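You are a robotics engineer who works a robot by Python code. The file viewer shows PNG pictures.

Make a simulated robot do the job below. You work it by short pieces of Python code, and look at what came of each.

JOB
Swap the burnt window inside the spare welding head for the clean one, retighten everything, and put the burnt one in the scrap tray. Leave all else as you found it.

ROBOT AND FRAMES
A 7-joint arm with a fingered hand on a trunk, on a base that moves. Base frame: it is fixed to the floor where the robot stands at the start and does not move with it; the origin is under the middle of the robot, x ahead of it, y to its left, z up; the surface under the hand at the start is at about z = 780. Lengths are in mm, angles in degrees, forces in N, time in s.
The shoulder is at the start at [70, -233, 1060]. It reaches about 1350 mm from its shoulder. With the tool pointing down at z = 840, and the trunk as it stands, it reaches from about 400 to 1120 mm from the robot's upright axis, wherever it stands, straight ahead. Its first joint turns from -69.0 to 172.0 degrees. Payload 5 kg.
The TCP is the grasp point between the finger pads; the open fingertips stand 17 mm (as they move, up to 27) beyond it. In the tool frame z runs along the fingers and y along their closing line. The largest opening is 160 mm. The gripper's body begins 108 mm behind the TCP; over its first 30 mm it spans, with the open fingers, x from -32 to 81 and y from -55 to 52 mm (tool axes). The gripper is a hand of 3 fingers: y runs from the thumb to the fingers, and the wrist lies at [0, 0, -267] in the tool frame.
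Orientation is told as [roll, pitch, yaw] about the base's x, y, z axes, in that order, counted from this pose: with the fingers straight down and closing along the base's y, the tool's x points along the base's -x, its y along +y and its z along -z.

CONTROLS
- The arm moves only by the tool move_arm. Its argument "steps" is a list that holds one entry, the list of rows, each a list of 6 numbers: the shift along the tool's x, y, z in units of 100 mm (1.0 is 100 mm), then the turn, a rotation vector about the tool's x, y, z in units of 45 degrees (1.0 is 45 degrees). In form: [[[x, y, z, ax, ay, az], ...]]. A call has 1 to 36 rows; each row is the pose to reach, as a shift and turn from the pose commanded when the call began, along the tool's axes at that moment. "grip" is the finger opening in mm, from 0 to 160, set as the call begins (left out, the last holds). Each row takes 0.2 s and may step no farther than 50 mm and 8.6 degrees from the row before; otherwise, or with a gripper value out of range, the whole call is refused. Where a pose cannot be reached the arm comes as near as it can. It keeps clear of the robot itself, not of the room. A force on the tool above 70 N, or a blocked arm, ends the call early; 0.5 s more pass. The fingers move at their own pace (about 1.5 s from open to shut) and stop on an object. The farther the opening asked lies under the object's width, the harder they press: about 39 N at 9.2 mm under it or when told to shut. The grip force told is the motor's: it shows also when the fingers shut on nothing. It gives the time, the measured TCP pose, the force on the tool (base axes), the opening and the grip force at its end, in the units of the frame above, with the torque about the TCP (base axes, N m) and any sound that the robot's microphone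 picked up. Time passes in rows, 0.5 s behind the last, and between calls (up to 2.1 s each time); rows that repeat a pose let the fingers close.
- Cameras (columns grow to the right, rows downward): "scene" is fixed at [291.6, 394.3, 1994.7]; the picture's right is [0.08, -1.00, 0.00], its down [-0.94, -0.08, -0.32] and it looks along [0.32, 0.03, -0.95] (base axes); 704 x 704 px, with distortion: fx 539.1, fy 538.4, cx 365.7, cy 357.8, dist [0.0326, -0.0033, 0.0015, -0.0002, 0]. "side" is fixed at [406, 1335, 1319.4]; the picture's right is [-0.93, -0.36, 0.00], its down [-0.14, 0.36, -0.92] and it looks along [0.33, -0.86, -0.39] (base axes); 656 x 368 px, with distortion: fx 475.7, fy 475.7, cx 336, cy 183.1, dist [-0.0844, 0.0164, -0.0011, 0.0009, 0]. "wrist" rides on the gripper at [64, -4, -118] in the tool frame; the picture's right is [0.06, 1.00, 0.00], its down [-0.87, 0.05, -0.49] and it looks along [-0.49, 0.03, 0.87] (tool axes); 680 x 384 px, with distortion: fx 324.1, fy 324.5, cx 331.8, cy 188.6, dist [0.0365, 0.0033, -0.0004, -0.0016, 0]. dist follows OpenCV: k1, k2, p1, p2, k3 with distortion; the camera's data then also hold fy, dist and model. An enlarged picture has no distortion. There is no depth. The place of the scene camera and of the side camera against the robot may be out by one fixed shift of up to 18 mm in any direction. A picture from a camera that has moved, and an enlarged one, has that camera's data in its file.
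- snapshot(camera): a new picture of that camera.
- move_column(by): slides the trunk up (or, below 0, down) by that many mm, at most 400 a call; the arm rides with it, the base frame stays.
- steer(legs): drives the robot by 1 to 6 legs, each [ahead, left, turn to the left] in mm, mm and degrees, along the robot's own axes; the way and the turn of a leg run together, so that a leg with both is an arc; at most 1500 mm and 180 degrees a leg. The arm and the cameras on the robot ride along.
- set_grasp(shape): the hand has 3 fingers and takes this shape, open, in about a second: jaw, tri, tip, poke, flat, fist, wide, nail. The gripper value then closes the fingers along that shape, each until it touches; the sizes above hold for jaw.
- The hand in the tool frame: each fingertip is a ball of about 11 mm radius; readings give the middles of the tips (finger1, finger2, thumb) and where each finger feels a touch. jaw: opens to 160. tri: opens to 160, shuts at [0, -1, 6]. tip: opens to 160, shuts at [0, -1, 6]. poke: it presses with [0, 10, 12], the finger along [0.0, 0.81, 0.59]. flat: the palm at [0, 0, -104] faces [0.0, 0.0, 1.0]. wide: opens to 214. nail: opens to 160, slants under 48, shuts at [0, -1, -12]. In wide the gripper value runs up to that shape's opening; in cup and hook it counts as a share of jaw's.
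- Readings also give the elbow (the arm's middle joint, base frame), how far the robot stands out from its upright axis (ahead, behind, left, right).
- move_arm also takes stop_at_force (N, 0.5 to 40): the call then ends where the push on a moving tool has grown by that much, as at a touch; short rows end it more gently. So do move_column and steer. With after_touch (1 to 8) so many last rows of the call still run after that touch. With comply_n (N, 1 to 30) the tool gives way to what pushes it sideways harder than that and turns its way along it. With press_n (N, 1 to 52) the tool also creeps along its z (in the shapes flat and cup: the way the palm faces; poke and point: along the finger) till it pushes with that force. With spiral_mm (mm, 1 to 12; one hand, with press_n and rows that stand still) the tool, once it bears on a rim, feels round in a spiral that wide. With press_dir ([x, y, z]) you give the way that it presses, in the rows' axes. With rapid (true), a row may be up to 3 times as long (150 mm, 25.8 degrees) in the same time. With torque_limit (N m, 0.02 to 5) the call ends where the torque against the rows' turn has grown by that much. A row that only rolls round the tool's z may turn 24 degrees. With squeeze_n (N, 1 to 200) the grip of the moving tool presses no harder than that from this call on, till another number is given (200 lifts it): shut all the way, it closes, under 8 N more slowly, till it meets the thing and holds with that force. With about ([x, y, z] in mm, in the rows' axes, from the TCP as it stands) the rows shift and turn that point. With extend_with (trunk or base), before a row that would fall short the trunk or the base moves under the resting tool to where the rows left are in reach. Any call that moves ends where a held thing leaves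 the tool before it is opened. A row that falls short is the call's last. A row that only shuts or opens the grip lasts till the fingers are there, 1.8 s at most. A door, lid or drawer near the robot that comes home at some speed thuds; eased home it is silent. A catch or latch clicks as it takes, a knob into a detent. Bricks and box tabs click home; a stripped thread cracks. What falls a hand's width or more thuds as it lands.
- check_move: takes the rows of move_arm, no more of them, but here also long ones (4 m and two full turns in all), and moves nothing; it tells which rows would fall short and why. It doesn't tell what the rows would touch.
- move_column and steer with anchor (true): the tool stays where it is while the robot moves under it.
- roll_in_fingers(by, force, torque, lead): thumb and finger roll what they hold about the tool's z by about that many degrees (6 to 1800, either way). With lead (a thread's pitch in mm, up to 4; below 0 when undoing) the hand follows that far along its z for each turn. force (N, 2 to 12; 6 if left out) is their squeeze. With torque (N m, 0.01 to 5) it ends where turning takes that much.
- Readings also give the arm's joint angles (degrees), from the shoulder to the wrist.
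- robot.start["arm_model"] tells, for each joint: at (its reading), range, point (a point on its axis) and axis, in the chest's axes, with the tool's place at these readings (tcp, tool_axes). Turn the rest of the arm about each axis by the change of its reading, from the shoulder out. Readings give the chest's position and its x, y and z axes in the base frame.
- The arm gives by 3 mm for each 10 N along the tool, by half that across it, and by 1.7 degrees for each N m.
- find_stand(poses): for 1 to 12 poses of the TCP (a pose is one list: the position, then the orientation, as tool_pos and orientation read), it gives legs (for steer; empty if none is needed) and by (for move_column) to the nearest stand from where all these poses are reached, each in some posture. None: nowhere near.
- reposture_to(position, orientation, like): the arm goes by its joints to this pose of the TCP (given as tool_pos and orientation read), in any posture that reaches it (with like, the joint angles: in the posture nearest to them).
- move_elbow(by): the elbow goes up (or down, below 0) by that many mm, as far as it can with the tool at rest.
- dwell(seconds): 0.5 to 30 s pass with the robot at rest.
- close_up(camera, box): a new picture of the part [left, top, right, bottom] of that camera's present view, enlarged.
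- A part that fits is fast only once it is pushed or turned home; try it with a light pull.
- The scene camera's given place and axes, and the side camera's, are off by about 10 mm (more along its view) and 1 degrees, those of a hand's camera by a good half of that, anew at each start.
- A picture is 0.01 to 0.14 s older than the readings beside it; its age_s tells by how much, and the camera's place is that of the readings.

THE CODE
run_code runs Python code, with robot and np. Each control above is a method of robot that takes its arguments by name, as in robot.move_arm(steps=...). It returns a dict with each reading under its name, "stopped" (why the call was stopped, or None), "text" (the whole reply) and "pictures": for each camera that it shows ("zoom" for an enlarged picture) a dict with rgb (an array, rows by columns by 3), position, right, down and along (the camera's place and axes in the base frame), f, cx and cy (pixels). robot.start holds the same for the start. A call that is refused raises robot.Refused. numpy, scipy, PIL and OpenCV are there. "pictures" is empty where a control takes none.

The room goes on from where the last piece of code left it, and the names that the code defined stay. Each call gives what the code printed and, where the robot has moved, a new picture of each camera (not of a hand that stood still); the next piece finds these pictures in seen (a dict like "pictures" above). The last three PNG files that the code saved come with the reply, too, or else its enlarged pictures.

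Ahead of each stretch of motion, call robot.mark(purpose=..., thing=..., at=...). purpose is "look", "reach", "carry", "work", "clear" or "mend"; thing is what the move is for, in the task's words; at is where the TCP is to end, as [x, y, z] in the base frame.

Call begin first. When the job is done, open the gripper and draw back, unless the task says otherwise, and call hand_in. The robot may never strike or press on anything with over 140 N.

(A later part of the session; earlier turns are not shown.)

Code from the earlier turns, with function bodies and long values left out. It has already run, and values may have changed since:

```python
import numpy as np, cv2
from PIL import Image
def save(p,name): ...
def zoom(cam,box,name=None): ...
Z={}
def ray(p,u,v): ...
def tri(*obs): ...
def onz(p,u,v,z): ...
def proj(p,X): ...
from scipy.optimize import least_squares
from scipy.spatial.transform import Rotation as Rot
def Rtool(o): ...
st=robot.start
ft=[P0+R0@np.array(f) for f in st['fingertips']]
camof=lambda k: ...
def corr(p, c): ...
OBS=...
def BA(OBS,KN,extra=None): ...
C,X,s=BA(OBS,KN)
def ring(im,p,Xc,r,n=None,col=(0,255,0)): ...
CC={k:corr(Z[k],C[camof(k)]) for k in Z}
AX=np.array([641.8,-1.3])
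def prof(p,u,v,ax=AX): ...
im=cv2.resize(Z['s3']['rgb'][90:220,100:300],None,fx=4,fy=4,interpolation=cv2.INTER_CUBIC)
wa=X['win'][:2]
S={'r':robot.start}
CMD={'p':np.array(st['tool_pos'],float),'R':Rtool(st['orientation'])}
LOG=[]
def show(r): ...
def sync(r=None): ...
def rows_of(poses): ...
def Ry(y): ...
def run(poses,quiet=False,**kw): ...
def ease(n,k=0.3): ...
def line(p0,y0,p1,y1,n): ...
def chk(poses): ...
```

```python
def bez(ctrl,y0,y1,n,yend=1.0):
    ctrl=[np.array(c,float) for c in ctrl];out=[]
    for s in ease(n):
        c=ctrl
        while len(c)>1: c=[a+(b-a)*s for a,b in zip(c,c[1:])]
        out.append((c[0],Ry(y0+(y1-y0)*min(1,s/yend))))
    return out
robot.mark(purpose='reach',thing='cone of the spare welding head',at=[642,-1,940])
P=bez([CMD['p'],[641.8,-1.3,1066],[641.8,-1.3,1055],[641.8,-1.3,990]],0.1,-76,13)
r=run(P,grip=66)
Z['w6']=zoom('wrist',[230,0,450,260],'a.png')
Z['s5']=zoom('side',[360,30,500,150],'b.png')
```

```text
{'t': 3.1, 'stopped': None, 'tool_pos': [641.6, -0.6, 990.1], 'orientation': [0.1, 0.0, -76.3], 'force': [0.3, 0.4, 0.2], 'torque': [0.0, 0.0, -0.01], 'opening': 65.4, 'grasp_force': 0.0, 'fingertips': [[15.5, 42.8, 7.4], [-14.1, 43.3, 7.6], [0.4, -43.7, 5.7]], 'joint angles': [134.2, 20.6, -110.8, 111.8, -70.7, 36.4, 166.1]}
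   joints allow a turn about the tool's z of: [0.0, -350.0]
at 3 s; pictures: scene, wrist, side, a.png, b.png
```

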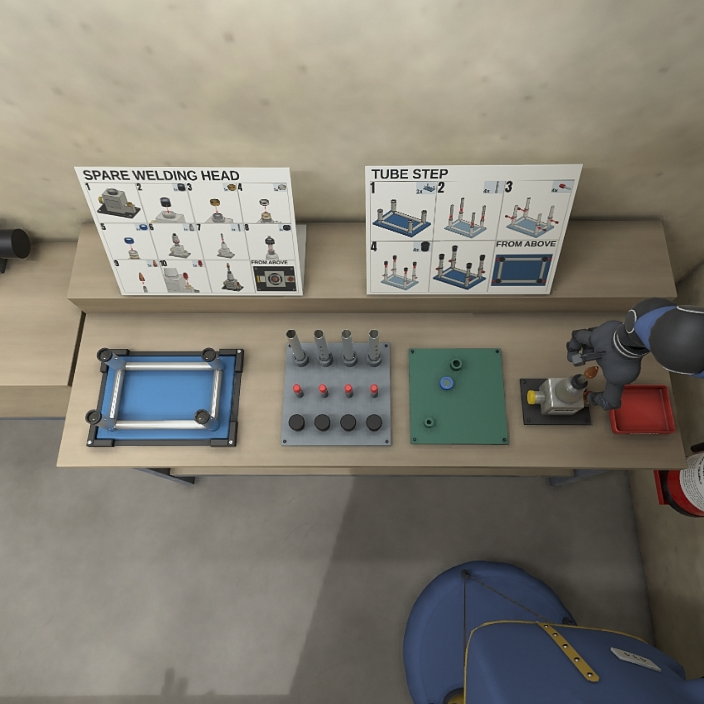

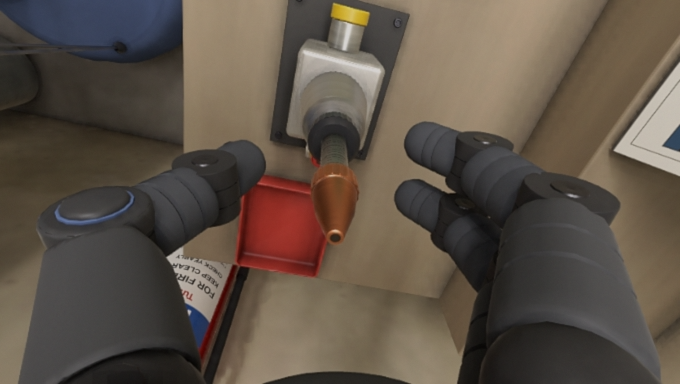

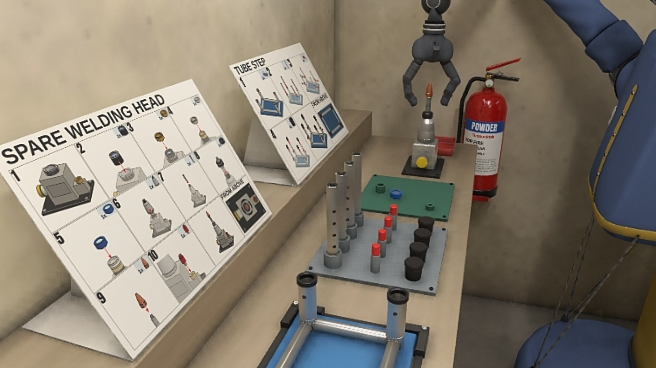

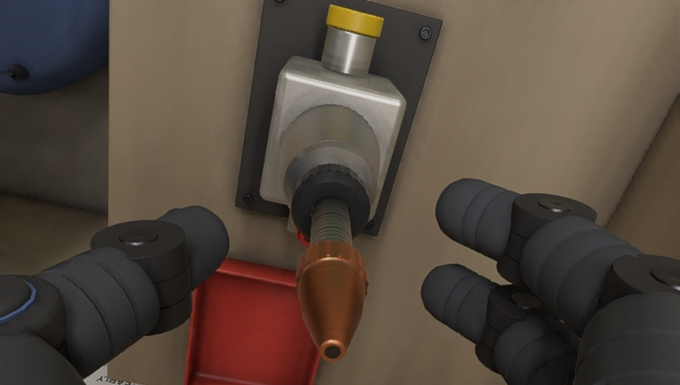

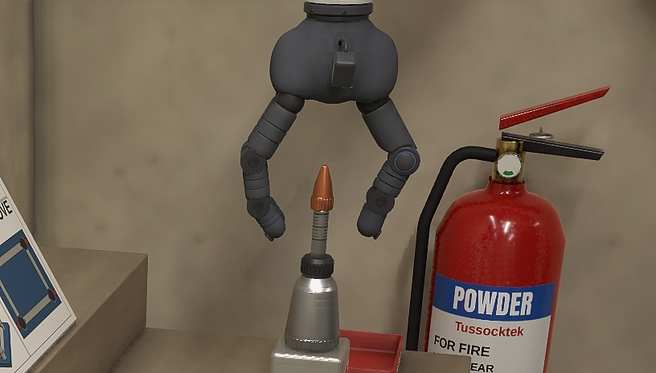

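```python
R1=S['r']
Z['w7']=zoom('wrist',[260,100,470,250],'a.png')
Z['s6']=zoom('side',[395,55,465,117],'b.png')
Z['w8']=zoom('wrist',[200,0,440,170],'c.png')
```

```text
at 3 s; pictures: a.png, b.png, c.png
```

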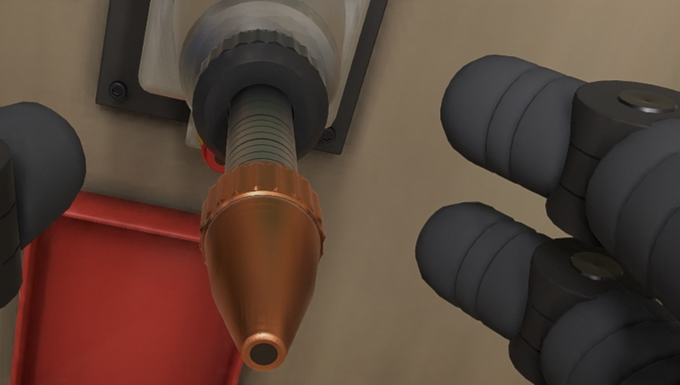

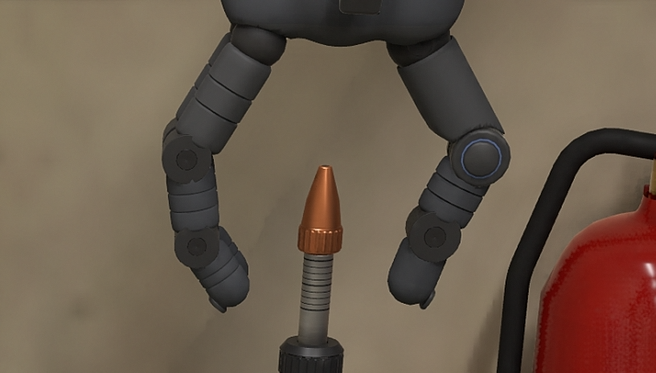

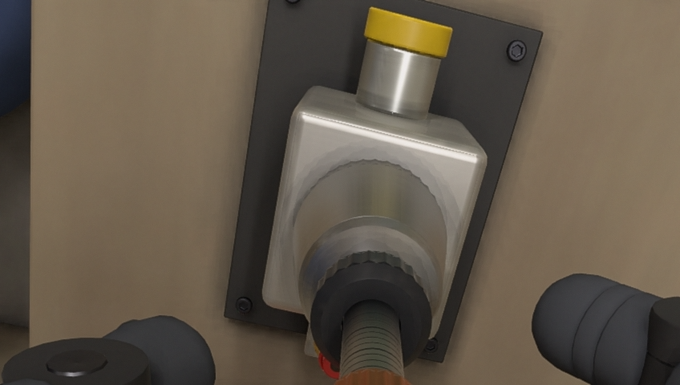

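```python
def tips(r):
    R=Rtool(r['orientation']);return [np.array(r['tool_pos'])+R@np.array(f) for f in r['fingertips']]
f1=tips(R1)
OBS['tip']+=[('w7',263.5,353.5),('s6',326,167)]
OBS['hFL']+=[('w8',516,50)]
OBS['hNR']+=[('w8',244,304),('w7',117,90)]
OBS['hFR']+=[('w7',327,135)]
KN=[(ft[0],'c3',87,438,4),(ft[1],'c3',85,363,4),(ft[0],'s4',290,295,2),(ft[1],'s4',238,291,2),(ft[2],'s4',334,240,2),
    (ft[2],'w4',350,190,10),(ft[0],'w5',266,114,6),(ft[1],'w5',203,288,6),
    (f1[0],'w7',495,108,4),(f1[1],'w7',465,250,4),(f1[2],'w7',33,157,6),(f1[2],'s6',409,284,2)]
C,X,s=BA(OBS,KN)
print(s.fun.round(1)[-50:])
CC={k:corr(Z[k],C[camof(k)]) for k in Z}
ax=X['tip'][:2]
im=Z['w7']['rgb'].copy()
for P in f1: ring(im,CC['w7'],P,11,P-CC['w7']['position'])
for z,rr in ((1008,10),(950,15.3),(922,20.5)): ring(im,CC['w7'],[*ax,z],rr)
Image.fromarray(cv2.resize(im,None,fx=1.6,fy=1.6)).save('a.png')
im=Z['w8']['rgb'].copy()
for z,rr in ((950,15.3),(922,20.5),(865,25.5),(873,25.5)): ring(im,CC['w8'],[*ax,z],rr)
Image.fromarray(cv2.resize(im,None,fx=1.6,fy=1.6)).save('b.png')
print('palm',prof(CC['s6'],335,46,ax))
# shoulder silhouette from s1
g=Z['s1']['rgb'].astype(float)
Image.fromarray(cv2.resize(Z['s1']['rgb'][190:300,280:400],None,fx=7,fy=7,interpolation=cv2.INTER_CUBIC)).save('c.png')
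```

```text
cost 41.962222518177434
[[  7.32  -7.2   -8.96   0.61  -0.95   0.59]
 [  0.81  12.58  11.17  -0.42  -0.06   0.23]
 [  0.48   4.9  -20.76  -0.13  -0.19   0.3 ]]
tip [ 6.4300e+02 -9.0000e-01  1.0361e+03] [0.3 0.5 0.6]
hFL [684.   69.  791.4] [0.4 0.5 1.6]
hFR [693.7 -62.2 791.4] [0.7 0.8 1.7]
hNL [592.5  62.5 791.4] [0.7 0.8 1.7]
hNR [601.7 -67.9 791.4] [0.6 0.9 1.7]
red [647.3 -58.2 852. ] [0.7 1.2 3.5]
mFR [754.2 131.8 791.9] [0.7 0.8 1.7]
mFL [740.3 332.4 791.8] [1.2 1.6 1.7]
mNR [543.8 117.5 791.8] [0.9 0.9 1.7]
mNL [529.6 317.8 791.8] [1.4 1.5 1.7]
big [711.4 230.  809.4] [0.8 1.1 1.7]
small [569.7 287.5 800.7] [1.2 1.3 1.8]
win [664.1 250.5 805.1] [0.9 1.1 1.7]
[ 0.5  0.2  0.7  0.1  0.4  0.9  0.9  0.3  0.3 -2.1 -1.3 -0.3 -1.8 -2.6
 -1.5 -2.7 -0.6  1.3  0.2  0.2 -1.9  1.7  1.7 -2.   0.5 -0.5 -0.5  0.6
 -1.   0.6  0.1  0.9  0.6 -0.4 -0.1  0.2  0.1  1.2 -4.2 -0.2 -0.3  0.5
  0.1 -0.2  0.   0.   0.2  0.  -0.1 -0.1]
palm (np.float64(1092.8), np.float64(-0.5))
at 3 s; pictures: a.png, b.png, c.png
```

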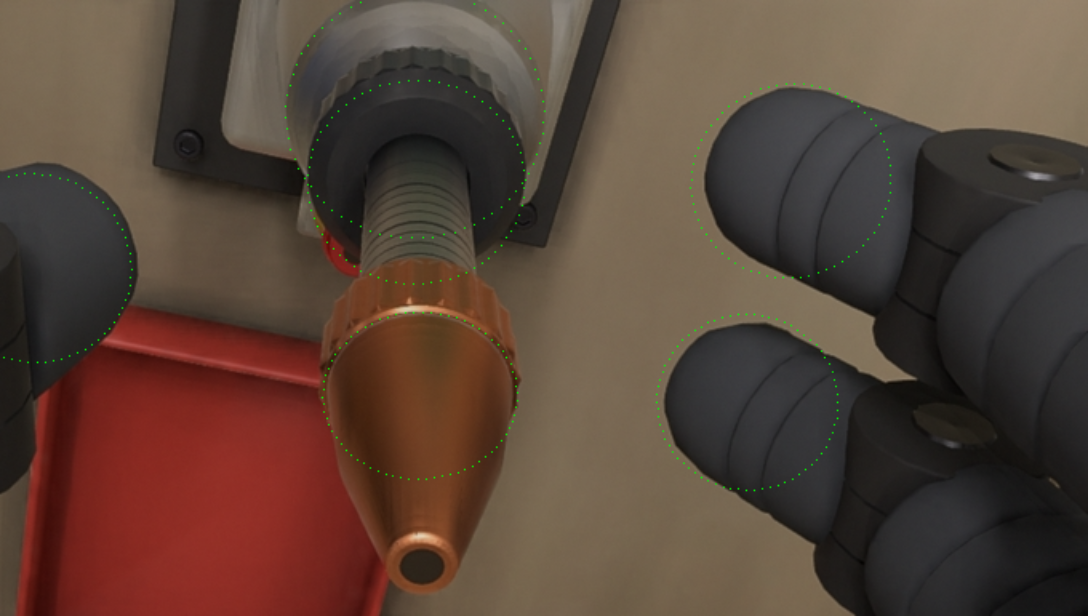

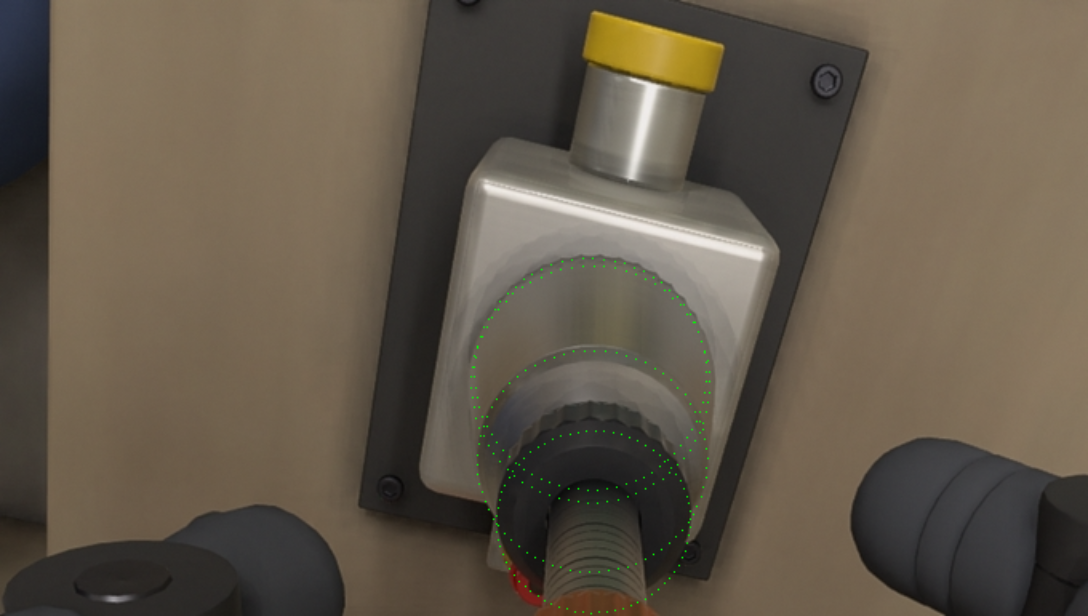

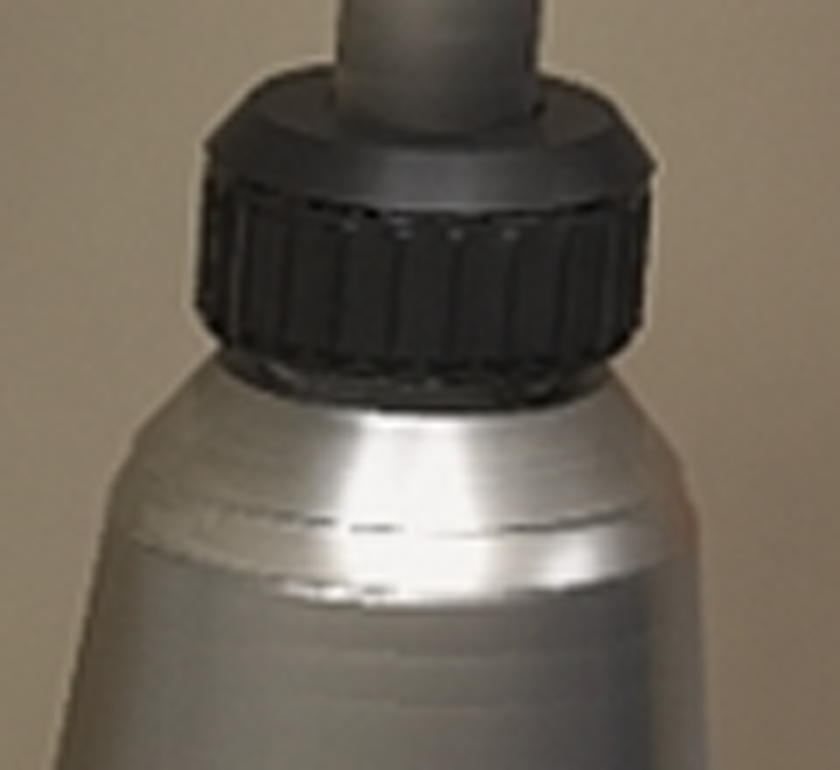

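```python
def corr(p,c):
    B=np.array([p['right'],p['down'],p['along']]).T
    B2=B@Rot.from_rotvec(np.radians(c[3:6])).as_matrix()
    q=dict(p);q['position']=p['position']+B@c[:3];q['right'],q['down'],q['along']=B2.T
    if len(c)>6:
        q['f']=p['f']*(1+c[6]/100)
        if 'fy' in p: q['fy']=p['fy']*(1+c[6]/100)
    return q
def BA(OBS,KN,extra=None,verbose=True):
    names=list(OBS)
    X0=np.array([tri(*[(Z[k],u,v) for k,u,v in OBS[n]])[0] for n in names])
    used=sorted({o[0] for n in names for o in OBS[n]}|{k[1] for k in KN})
    def res(x):
        C=x[:21].reshape(3,7);X=x[21:].reshape(-1,3);r=[]
        cc={k:corr(Z[k],C[camof(k)]) for k in used}
        for n,P in zip(names,X):
            for k,u,v in OBS[n]: r+=list((proj(cc[k],P)-[u,v])/1.5)
        for P,k,u,v,s in KN: r+=list((proj(cc[k],P)-[u,v])/s)
        r+=list(C[0]/[14,14,18,1,1,1,2])+list(C[1]/[14,14,18,1,1,1,2])+list(C[2]/[5,5,12,.6,.6,.6,2])
        D=dict(zip(names,X))
        for g in (['hFL','hFR','hNL','hNR'],['mFR','mFL','mNR','mNL']):
            zs=np.array([D[a][2] for a in g]);r+=list((zs-zs.mean())/0.3)
        r+=list((np.mean([D[a][:2] for a in ['hFL','hFR','hNL','hNR']],0)-D['tip'][:2])/1.0)
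        if extra: r+=extra(D)
        return np.array(r)
    s=least_squares(res,np.r_[np.zeros(21),X0.ravel()])
    C=s.x[:21].reshape(3,7);X=dict(zip(names,s.x[21:].reshape(-1,3)))
    sd=np.sqrt(np.diag(np.linalg.inv(s.jac.T@s.jac)))
    if verbose:
        print('cost',s.cost);print(C.round(2))
        for i,n in enumerate(names): print(n,X[n].round(1),sd[21+3*i:24+3*i].round(1))
    return C,X,s
np.set_printoptions(suppress=True,linewidth=160)
C,X,s=BA(OBS,KN)
print(s.fun.round(1))
```

```text
cost 34.71201458809568
[[  8.35  -7.18  -8.13   0.6   -1.     0.57  -0.09]
 [  1.02  12.56   9.78  -0.43  -0.08   0.23  -0.06]
 [  0.33   5.2  -22.1   -0.05  -0.16   0.29   0.61]]
tip [ 642.9   -1.1 1036.3] [0.3 0.5 0.6]
hFL [684.1  68.9 791. ] [0.4 0.4 1.8]
hFR [693.8 -62.2 790.9] [0.7 0.9 1.9]
hNL [592.5  62.2 791. ] [0.7 0.8 1.9]
hNR [601.8 -68.1 791. ] [0.6 1.  1.9]
red [647.3 -58.2 851.8] [0.7 1.3 3.6]
mFR [754.4 131.6 791.4] [0.8 0.8 1.9]
mFL [740.4 332.2 791.3] [1.2 1.9 1.9]
mNR [543.7 117.2 791.2] [1.  0.9 1.9]
mNL [529.4 317.6 791.2] [1.5 1.7 1.9]
big [711.5 229.8 808.9] [0.8 1.2 1.9]
small [569.6 287.3 800.2] [1.3 1.5 2. ]
win [664.2 250.3 804.6] [0.9 1.2 1.9]
[-0.1 -0.2  0.7 -0.7 -0.5  0.7  0.2  1.1 -0.8  0.8 -0.2  0.   0.2 -0.8 -0.1  0.9 -0.5 -0.6  0.4  0.9  0.4  0.   1.   0.   0.5  0.9  0.2  0.3 -0.1  1.  -0.1
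 -1.1 -0.3 -0.2 -0.8  0.4 -0.8  0.6 -0.3  0.   0.3  0.2  0.2  0.1  0.1 -0.1 -0.1 -0.1 -0.1 -0.1 -0.   0.7  0.1  0.1  0.1  0.1 -0.1 -0.1  0.2 -0.2 -0.1  0.
  0.  -0.2 -0.3  0.1 -0.2 -0.2 -0.2 -0.3 -0.   0.1 -0.1 -0.   0.1 -0.2  0.  -0.1  0.   0.1  0.4  0.2  0.6  0.1  0.4  1.   1.   0.4  0.4 -2.  -1.  -0.4 -2.
 -2.6 -1.6 -2.8 -0.6  1.2  0.2  0.1 -1.7  1.7  1.6 -2.   0.6 -0.5 -0.5  0.6 -1.   0.6 -0.   0.1  0.9  0.5 -0.4 -0.1  0.2 -0.   0.1  1.  -1.8 -0.1 -0.3  0.5
  0.3  0.2 -0.1 -0.   0.   0.3 -0.  -0.1 -0.1  0.1  1.3]
at 3 s; pictures: none, as the robot has not moved
```

```python
AX=np.array([642.8,-1.4])
robot.mark(purpose='reach',thing='cone of the spare welding head',at=[642.8,-1.4,934.5])
r=run(line(CMD['p'],-76,[*AX,934.4],-72,11),grip=56,stop_at_force=4)
R2=r
Z['s7']=zoom('side',[395,75,465,137],'a.png')
Z['w9']=zoom('wrist',[220,90,460,250],'b.png')
```

```text
{'t': 6.8, 'stopped': None, 'tool_pos': [641.8, -1.4, 934.5], 'orientation': [-0.2, -0.1, -72.0], 'force': [-0.9, 0.8, 0.0], 'torque': [-0.04, -0.01, -0.01], 'opening': 55.4, 'grasp_force': 0.0, 'fingertips': [[14.9, 38.7, 6.8], [-14.9, 38.4, 6.4], [0.6, -39.3, 4.6]], 'joint angles': [130.6, 20.4, -112.3, 113.9, -68.3, 31.6, 164.0]}
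   joints allow a turn about the tool's z of: [10.0, -350.0]
at 7 s; pictures: scene, wrist, side, a.png, b.png
```

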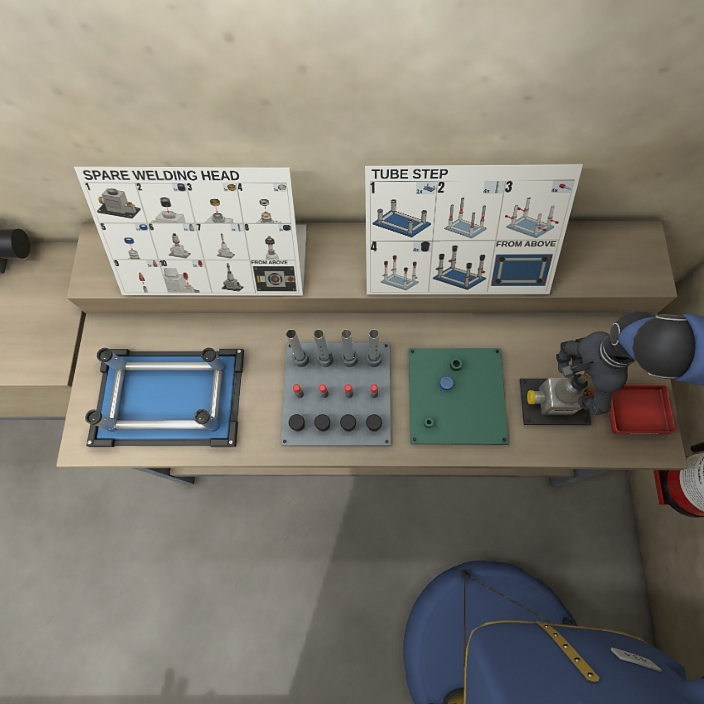

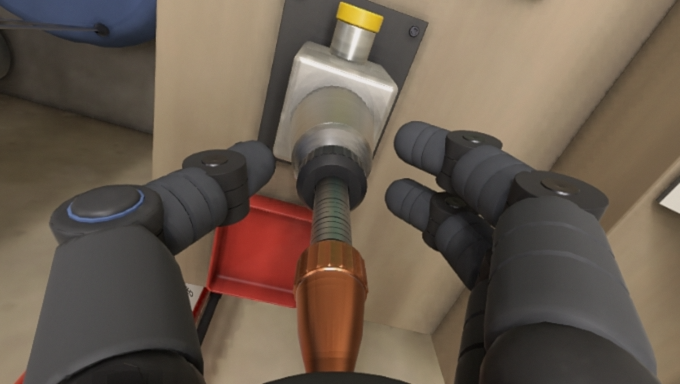

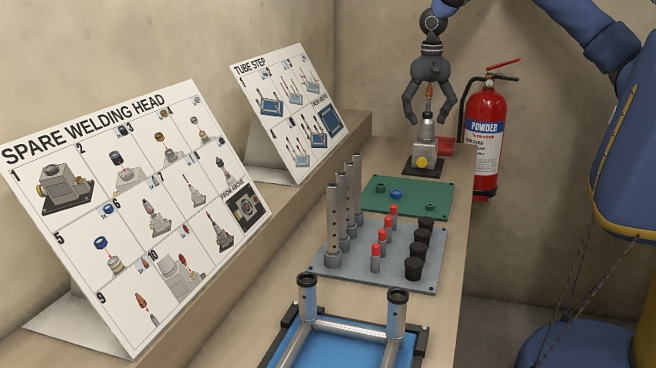

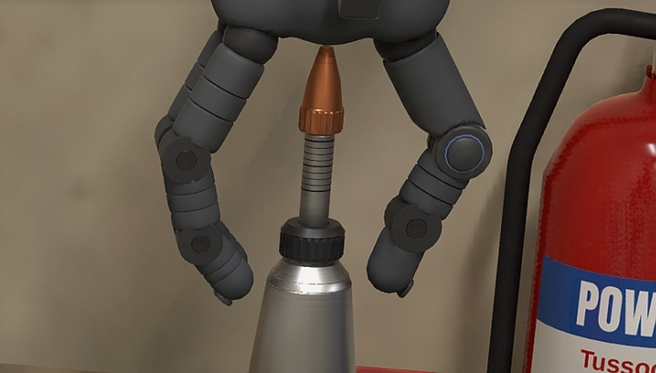

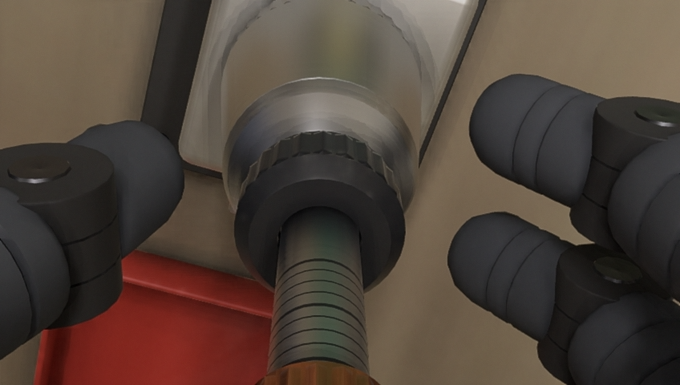

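```python
robot.mark(purpose='work',thing='cone of the spare welding head',at=[642.8,-1.4,934.5])
r=run([(CMD['p'].copy(),CMD['R'])]*3,grip=0,squeeze_n=30)
print(r['text'])
Z['s8']=zoom('side',[395,75,465,137],'a.png')
Z['w10']=zoom('wrist',[220,90,460,250],'b.png')
```

```text
{'t': 8.8, 'stopped': None, 'tool_pos': [641.1, -1.5, 937.0], 'orientation': [-0.1, 0.2, -72.2], 'force': [-2.3, -0.9, 7.7], 'torque': [0.0, 0.04, 0.01], 'opening': 25.9, 'grasp_force': 25.7, 'fingertips': [[15.2, 20.5, 5.6], [-14.5, 20.5, 5.8], [-0.6, -22.4, 3.4]], 'joint angles': [130.7, 20.6, -112.1, 113.9, -68.3, 31.8, 164.1]}
   mean force: [-0.67, -0.18, 1.74] | touch: [[9.9, 17.3, 14.6], [-11.0, 16.4, 13.1], [0.6, -17.6, 8.1]] | joints allow a turn about the tool's z of: [10.0, -350.0]
t: 8.8
tool_pos: [641.1, -1.5, 937.0]
orientation: [-0.1, 0.2, -72.2]
force: [-2.3, -0.9, 7.7]
mean force: [-0.67, -0.18, 1.74]
torque: [0.0, 0.04, 0.01]
opening: 25.9
grasp_force: 25.7
shape: jaw
fingertips: [[15.2, 20.5, 5.6], [-14.5, 20.5, 5.8], [-0.6, -22.4, 3.4]]
touch: [[9.9, 17.3, 14.6], [-11.0, 16.4, 13.1], [0.6, -17.6, 8.1]]
joint angles: [130.7, 20.6, -112.1, 113.9, -68.3, 31.8, 164.1]
elbow: [487.9, -393.5, 1398.5]
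joints allow a turn about the tool's z of: [10.0, -350.0]
trunk travel left (down, up): [-450.0, 490.0]
robot x, y, heading: [-1.6, -3.4, -0.1]
stands out: [718.0, 280.0, 280.0, 488.0]
chest position: [3.8, -3.1, 1061.0]
chest axes: [[1.0, 0.0, -0.0035], [0.0, 1.0, 0.0026], [0.0035, -0.0026, 1.0]]
at 9 s; pictures: scene, wrist, side, a.png, b.png
```

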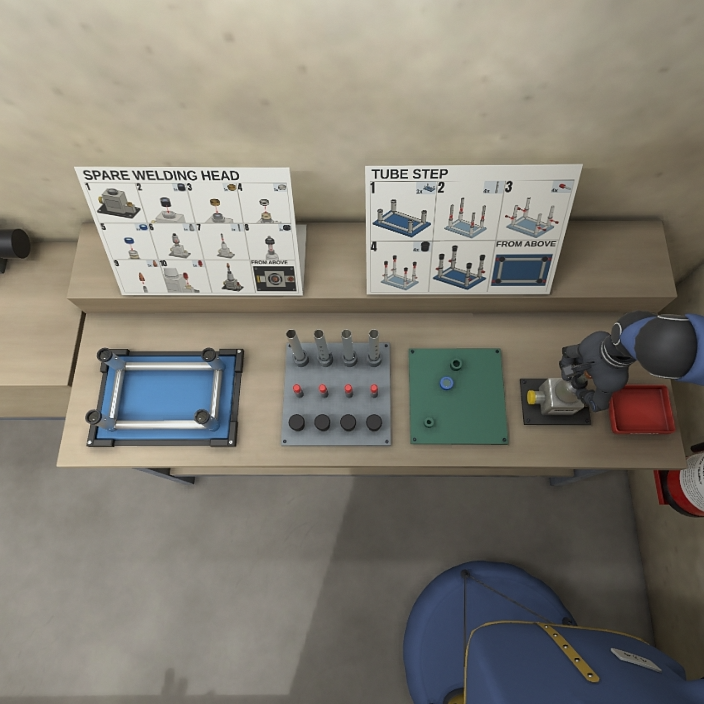

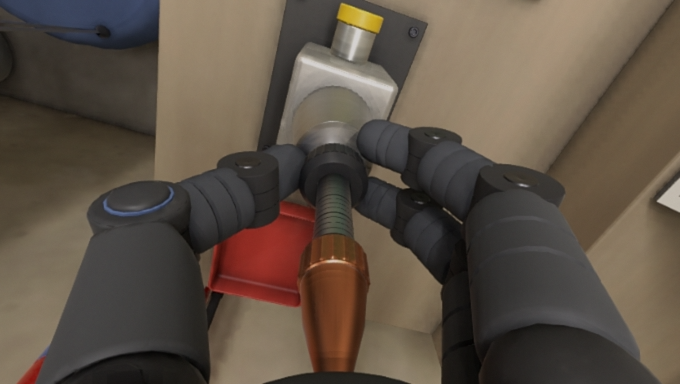

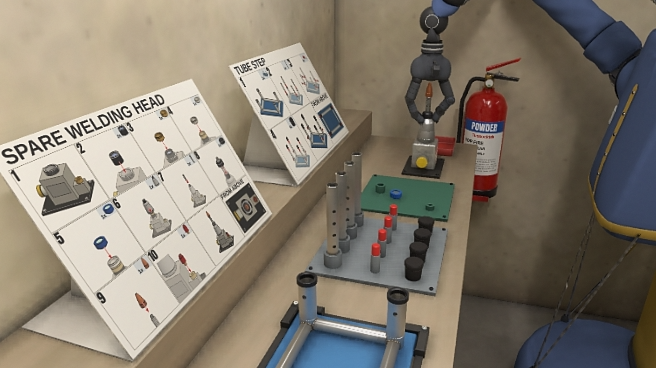

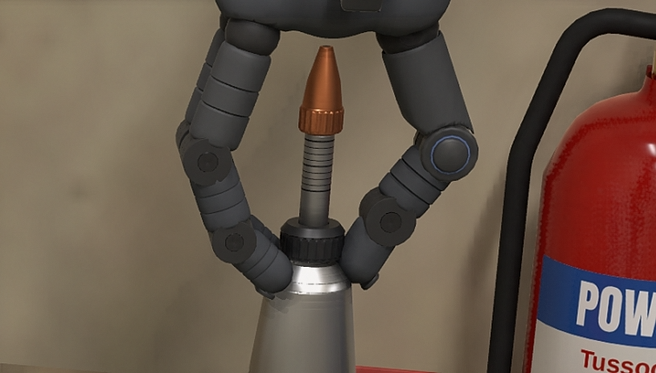

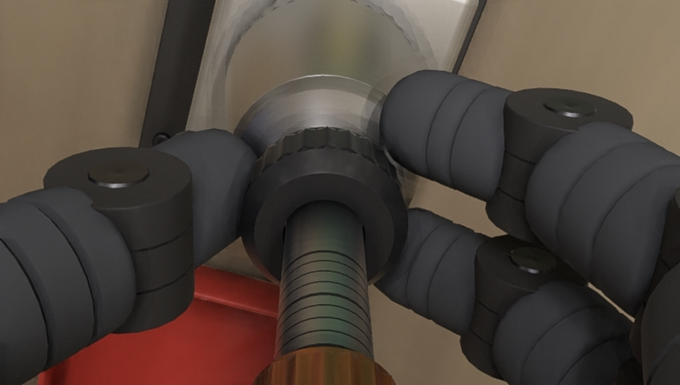

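```python
def brief(r): print(r['t'],r['stopped'],r['tool_pos'],r['orientation'],'F',r['force'],'T',r['torque'],'op',r['opening'],r['grasp_force'],r.get('sound',''))
yaw=-72;peak=0
for i in range(5):
    yaw+=2.5
    r=run([([*AX,934.0],Ry(yaw))],quiet=True,torque_limit=0.6);brief(r)
    tz=-r['torque'][2]
    if r['stopped'] or tz<peak-0.08: break
    peak=max(peak,tz)
show(r)
Z['s9']=zoom('side',[395,95,465,157],'a.png')
Z['w11']=zoom('wrist',[220,70,460,230],'b.png')
```

```text
9.4 None [641.4, -1.7, 937.2] [-0.2, 0.1, -69.9] F [0.1, -4.8, 8.8] T [-0.11, -0.05, -0.27] op 25.3 26.2 
9.8 None [641.4, -1.9, 937.4] [0.0, 0.0, -67.9] F [1.2, -5.1, 9.1] T [-0.1, -0.06, -0.35] op 25.1 26.3 
10.3 None [641.4, -1.8, 937.5] [0.1, -0.1, -65.5] F [-0.8, -4.9, 8.1] T [-0.11, 0.02, -0.32] op 24.7 25.5 
10.7 None [641.5, -1.9, 937.5] [0.2, -0.2, -63.0] F [-1.1, -3.5, 7.8] T [-0.09, -0.02, -0.36] op 24.7 26.2 
11.3 None [643.3, -1.4, 938.6] [0.2, -0.4, -60.4] F [2.6, -3.1, 8.2] T [-0.1, -0.06, -0.33] op 24.5 26.3 
{'t': 11.3, 'stopped': None, 'tool_pos': [643.3, -1.4, 938.6], 'orientation': [0.2, -0.4, -60.4], 'force': [2.6, -3.1, 8.2], 'torque': [-0.1, -0.06, -0.33], 'opening': 24.5, 'grasp_force': 26.3, 'fingertips': [[15.2, 20.5, 5.6], [-14.5, 20.5, 5.8], [-0.6, -22.4, 3.4]], 'joint angles': [131.7, 20.1, -113.3, 114.1, -67.3, 31.9, 152.6]}
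   touch: [[11.0, 16.0, 14.5], [-10.3, 16.7, 16.3], [-0.1, -15.8, 7.1]] | joints allow a turn about the tool's z of: [20.0, -330.0]
at 11 s; pictures: scene, wrist, side, a.png, b.png
```

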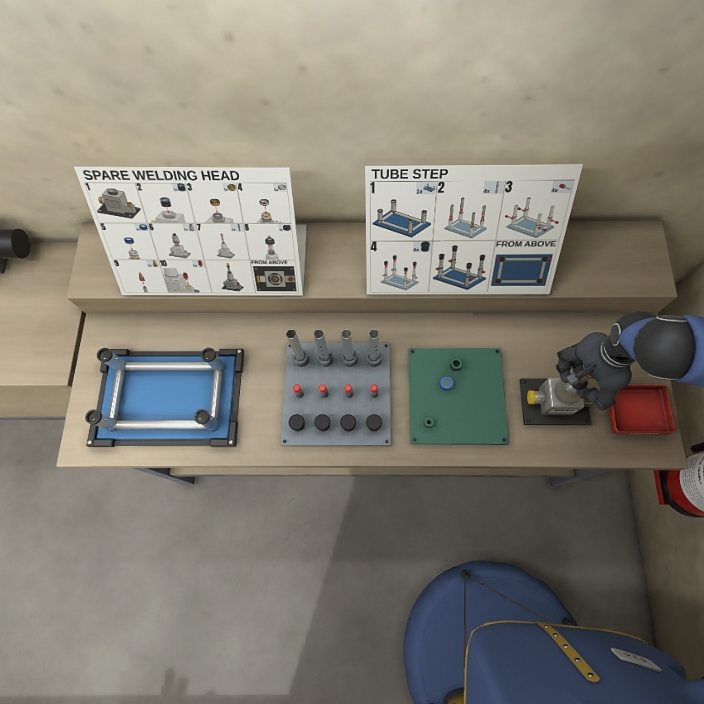

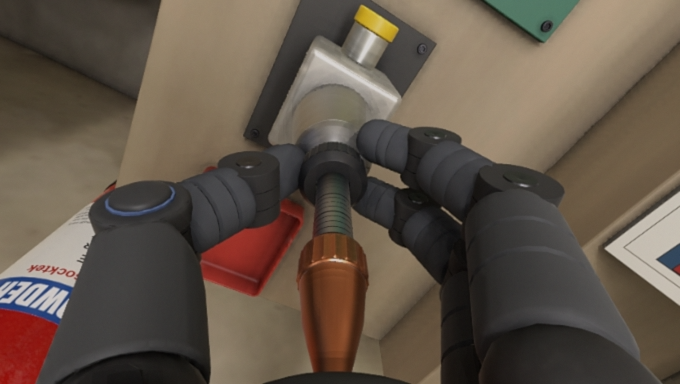

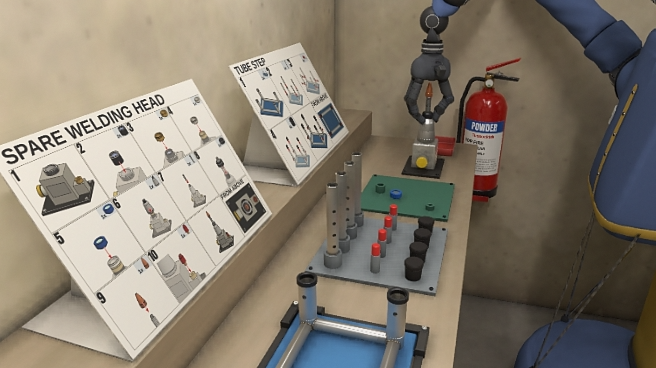

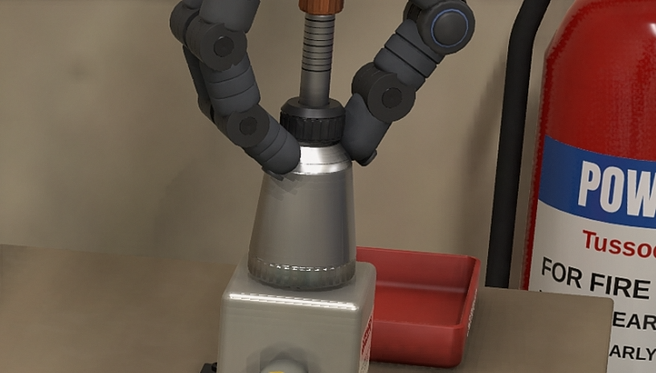

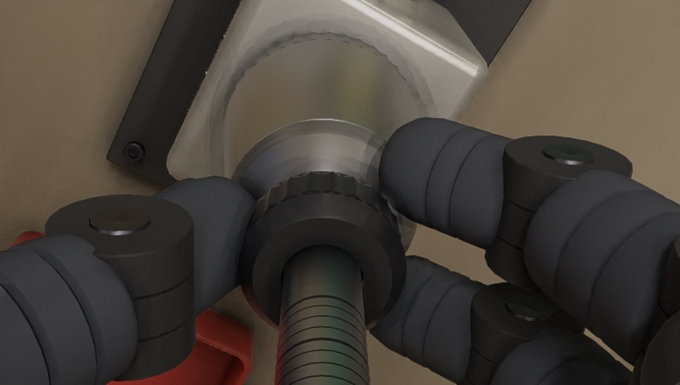

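```python
Z['s10']=zoom('side',[395,75,465,137])
Z['w12']=zoom('wrist',[220,90,460,250])
Z['s11']=zoom('side',[370,120,480,182])
def crop(z,b,f,g=1.0): return cv2.resize(np.clip(z['rgb'][b[1]:b[3],b[0]:b[2]]*g,0,255).astype(np.uint8),None,fx=f,fy=f,interpolation=cv2.INTER_CUBIC)
Image.fromarray(np.vstack([crop(Z[k],[220,60,420,200],4,1.8) for k in ('w10','w12')])).save('a.png')
Image.fromarray(np.hstack([crop(Z[k],[260,90,370,300],5,1.8) for k in ('s8','s10')])).save('b.png')
Image.fromarray(np.vstack([crop(Z[k],[260,90,400,160],7,1.6) for k in ('s2','s11')])).save('c.png')
```

```text
at 11 s; pictures: a.png, b.png, c.png
```

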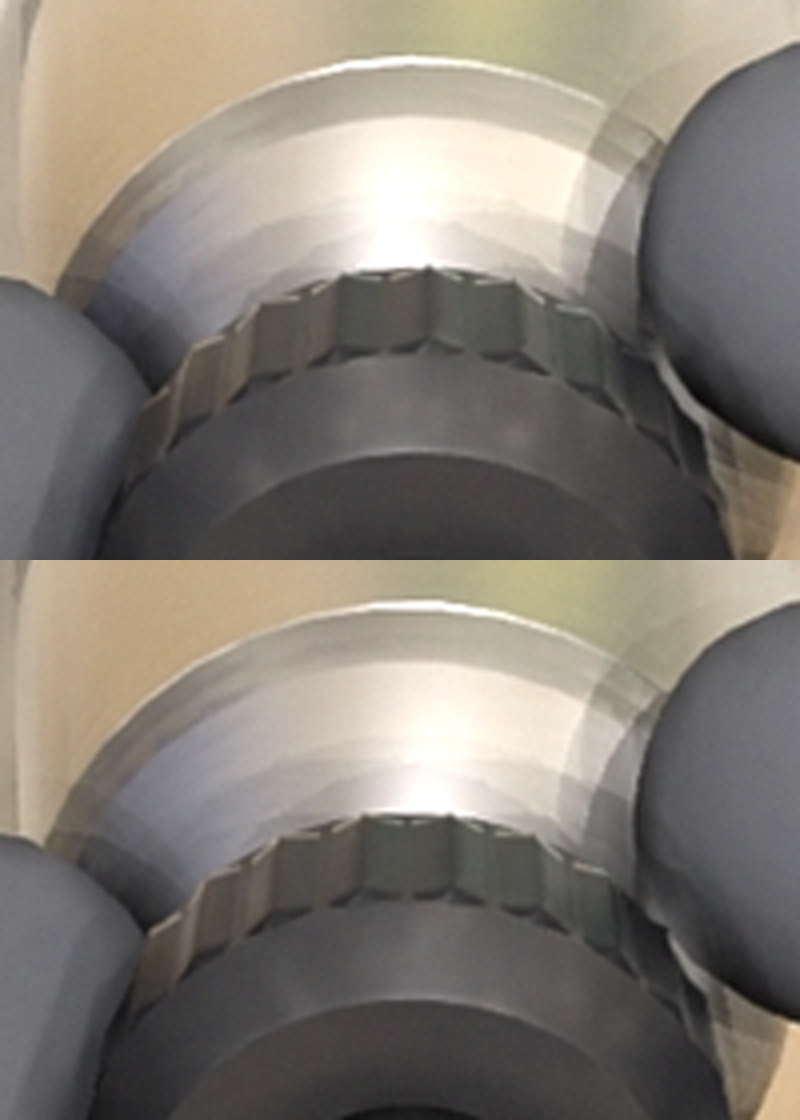

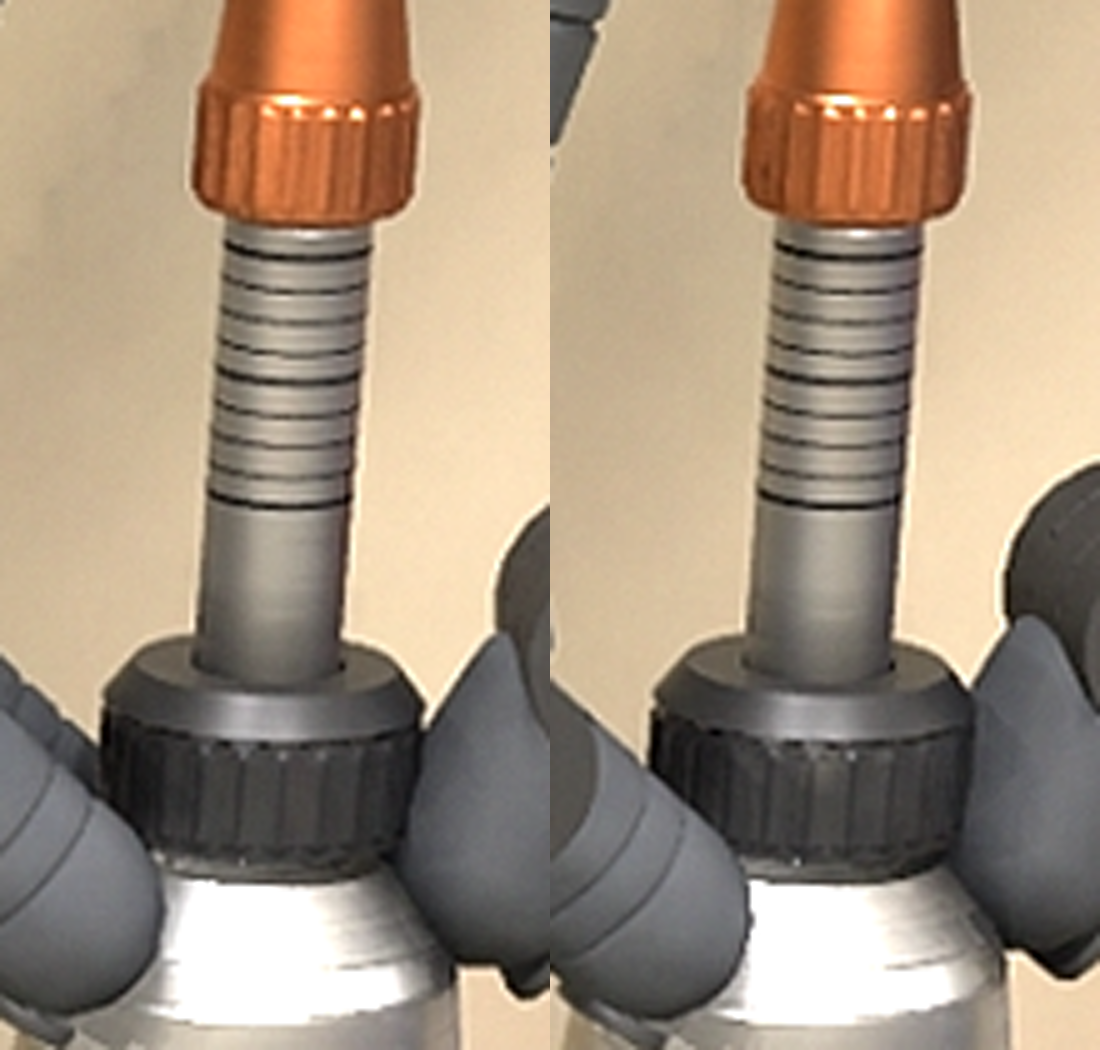

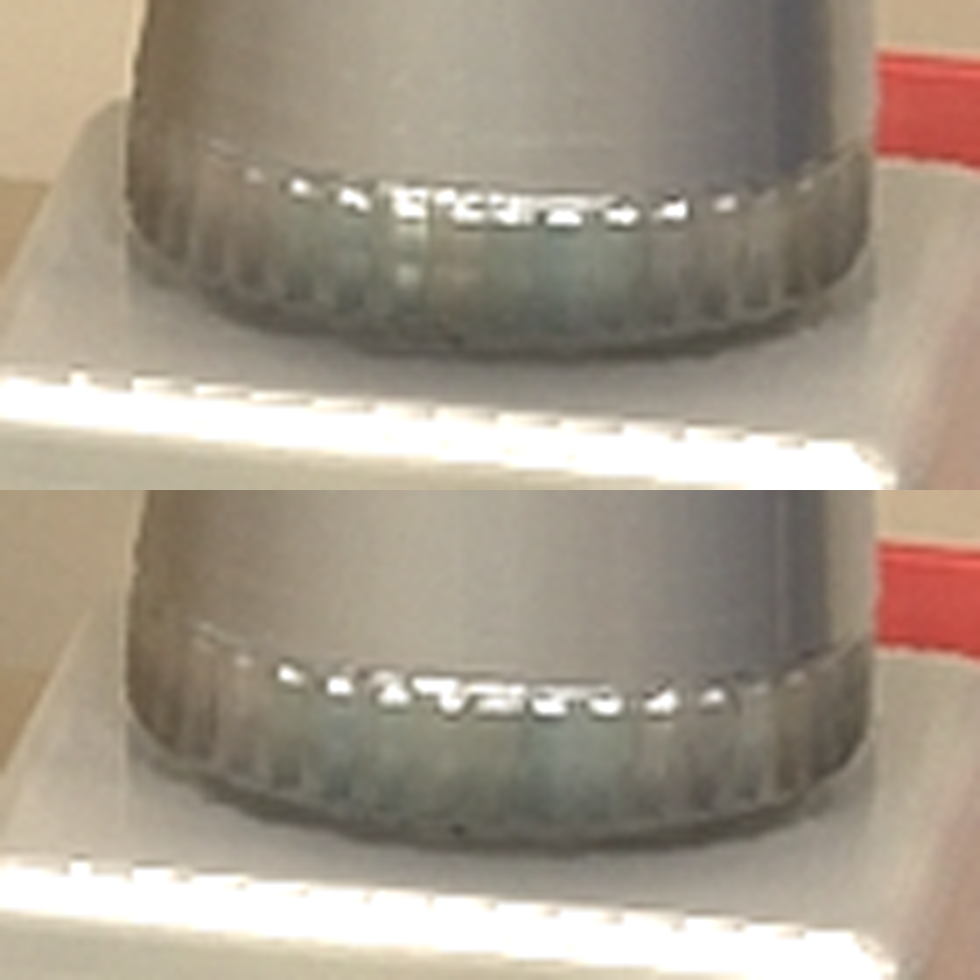

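```python
r=run(line([*AX,934.0],yaw,[*AX,934.3],-15,4),torque_limit=0.4);yaw=-15
Z['s12']=zoom('side',[395,95,465,157],'a.png')
Z['w13']=zoom('wrist',[220,70,460,230],'b.png')
```

```text
{'t': 12.5, 'stopped': None, 'tool_pos': [642.8, -1.0, 939.3], 'orientation': [0.0, 0.1, -15.0], 'force': [-0.8, -1.3, 10.2], 'torque': [-0.01, -0.03, 0.0], 'opening': 24.6, 'grasp_force': 30.6, 'fingertips': [[15.2, 20.3, 5.8], [-14.5, 20.5, 5.8], [-0.6, -22.4, 3.4]], 'joint angles': [134.7, 19.0, -117.4, 114.2, -62.4, 33.6, 108.3]}
   touch: [[10.3, 16.0, 15.7], [-10.4, 15.8, 16.6], [0.0, -15.8, 7.1]] | joints allow a turn about the tool's z of: [60.0, -290.0]
at 12 s; pictures: scene, wrist, side, a.png, b.png
```

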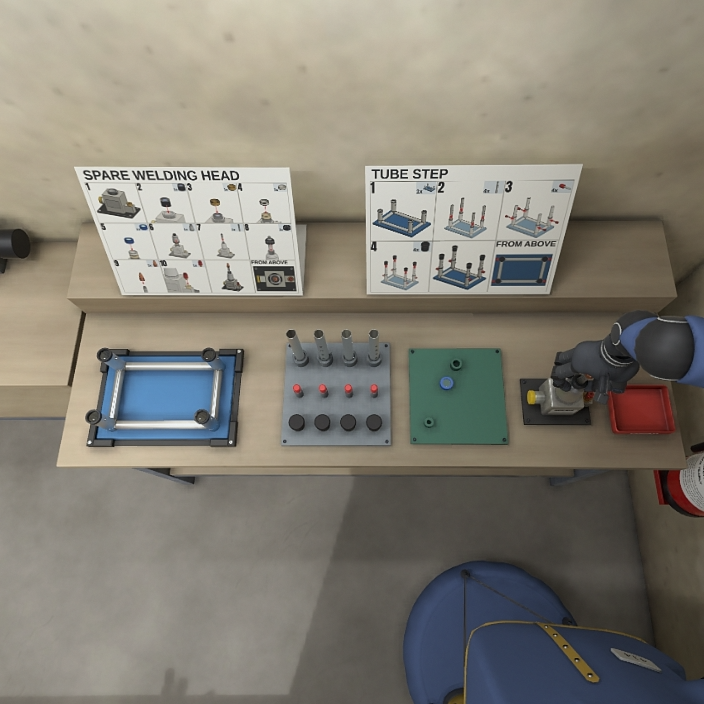

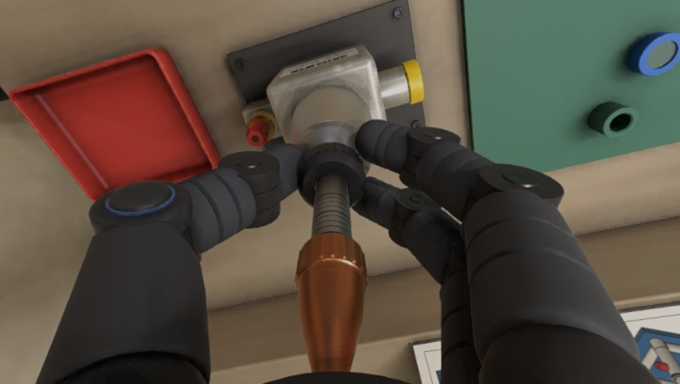

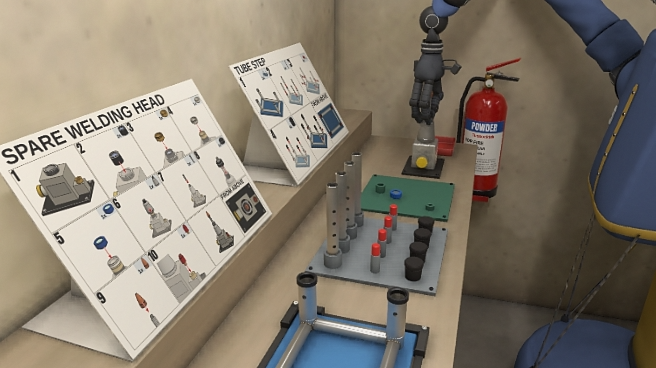

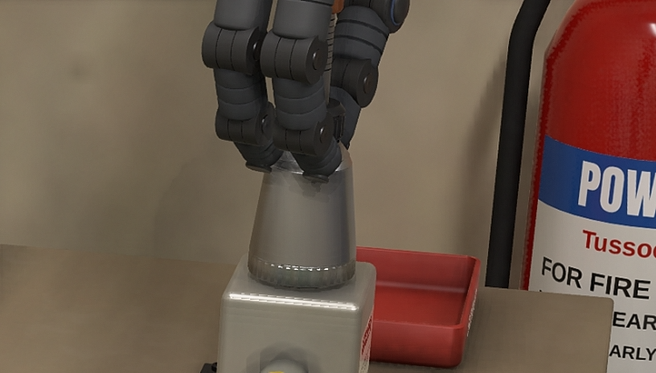

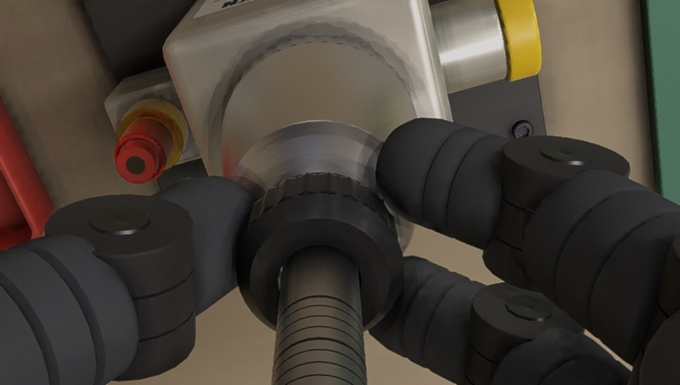

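```python
def roll(p0,y0,p1,y1,vmax=23.5):
    n=max(2,int(abs(y1-y0)/vmax))
    while True:
        s=ease(n,k=min(0.3,2.0/n));
        if np.abs(np.diff(np.r_[0,s])*(y1-y0)).max()<=vmax: break
        n+=1
    p0=np.array(p0,float);p1=np.array(p1,float)
    return [(p0+(p1-p0)*t,Ry(y0+(y1-y0)*t)) for t in s]
P=roll([*AX,934.3],yaw,[*AX,937.3],240)
chk(P)
r=run(P,torque_limit=0.3);yaw=240
Z['s13']=zoom('side',[370,120,480,182],'a.png')
Z['w14']=zoom('wrist',[220,70,460,230],'b.png')
```

```text
every row is in reach
fingertips at the last pose, as now bent (base frame): [[667.0, 3.0, 932.0], [652.0, -23.0, 932.0], [622.0, 11.0, 935.0]]
{'t': 15.5, 'stopped': None, 'tool_pos': [643.4, -1.9, 940.1], 'orientation': [0.3, 0.1, -120.4], 'force': [-0.8, -3.1, 6.1], 'torque': [-0.08, -0.07, -0.05], 'opening': 23.9, 'grasp_force': 29.4, 'fingertips': [[15.2, 20.3, 5.8], [-14.9, 19.3, 6.1], [0.0, -22.6, 2.3]], 'joint angles': [150.2, 8.0, -139.3, 116.1, -33.4, 39.4, -138.0]}
   touch: [[10.6, 15.8, 16.3], [-9.1, 16.6, 16.2], [0.5, -16.0, 6.4]] | joints allow a turn about the tool's z of: [320.0, -30.0]
at 16 s; pictures: scene, wrist, side, a.png, b.png
```

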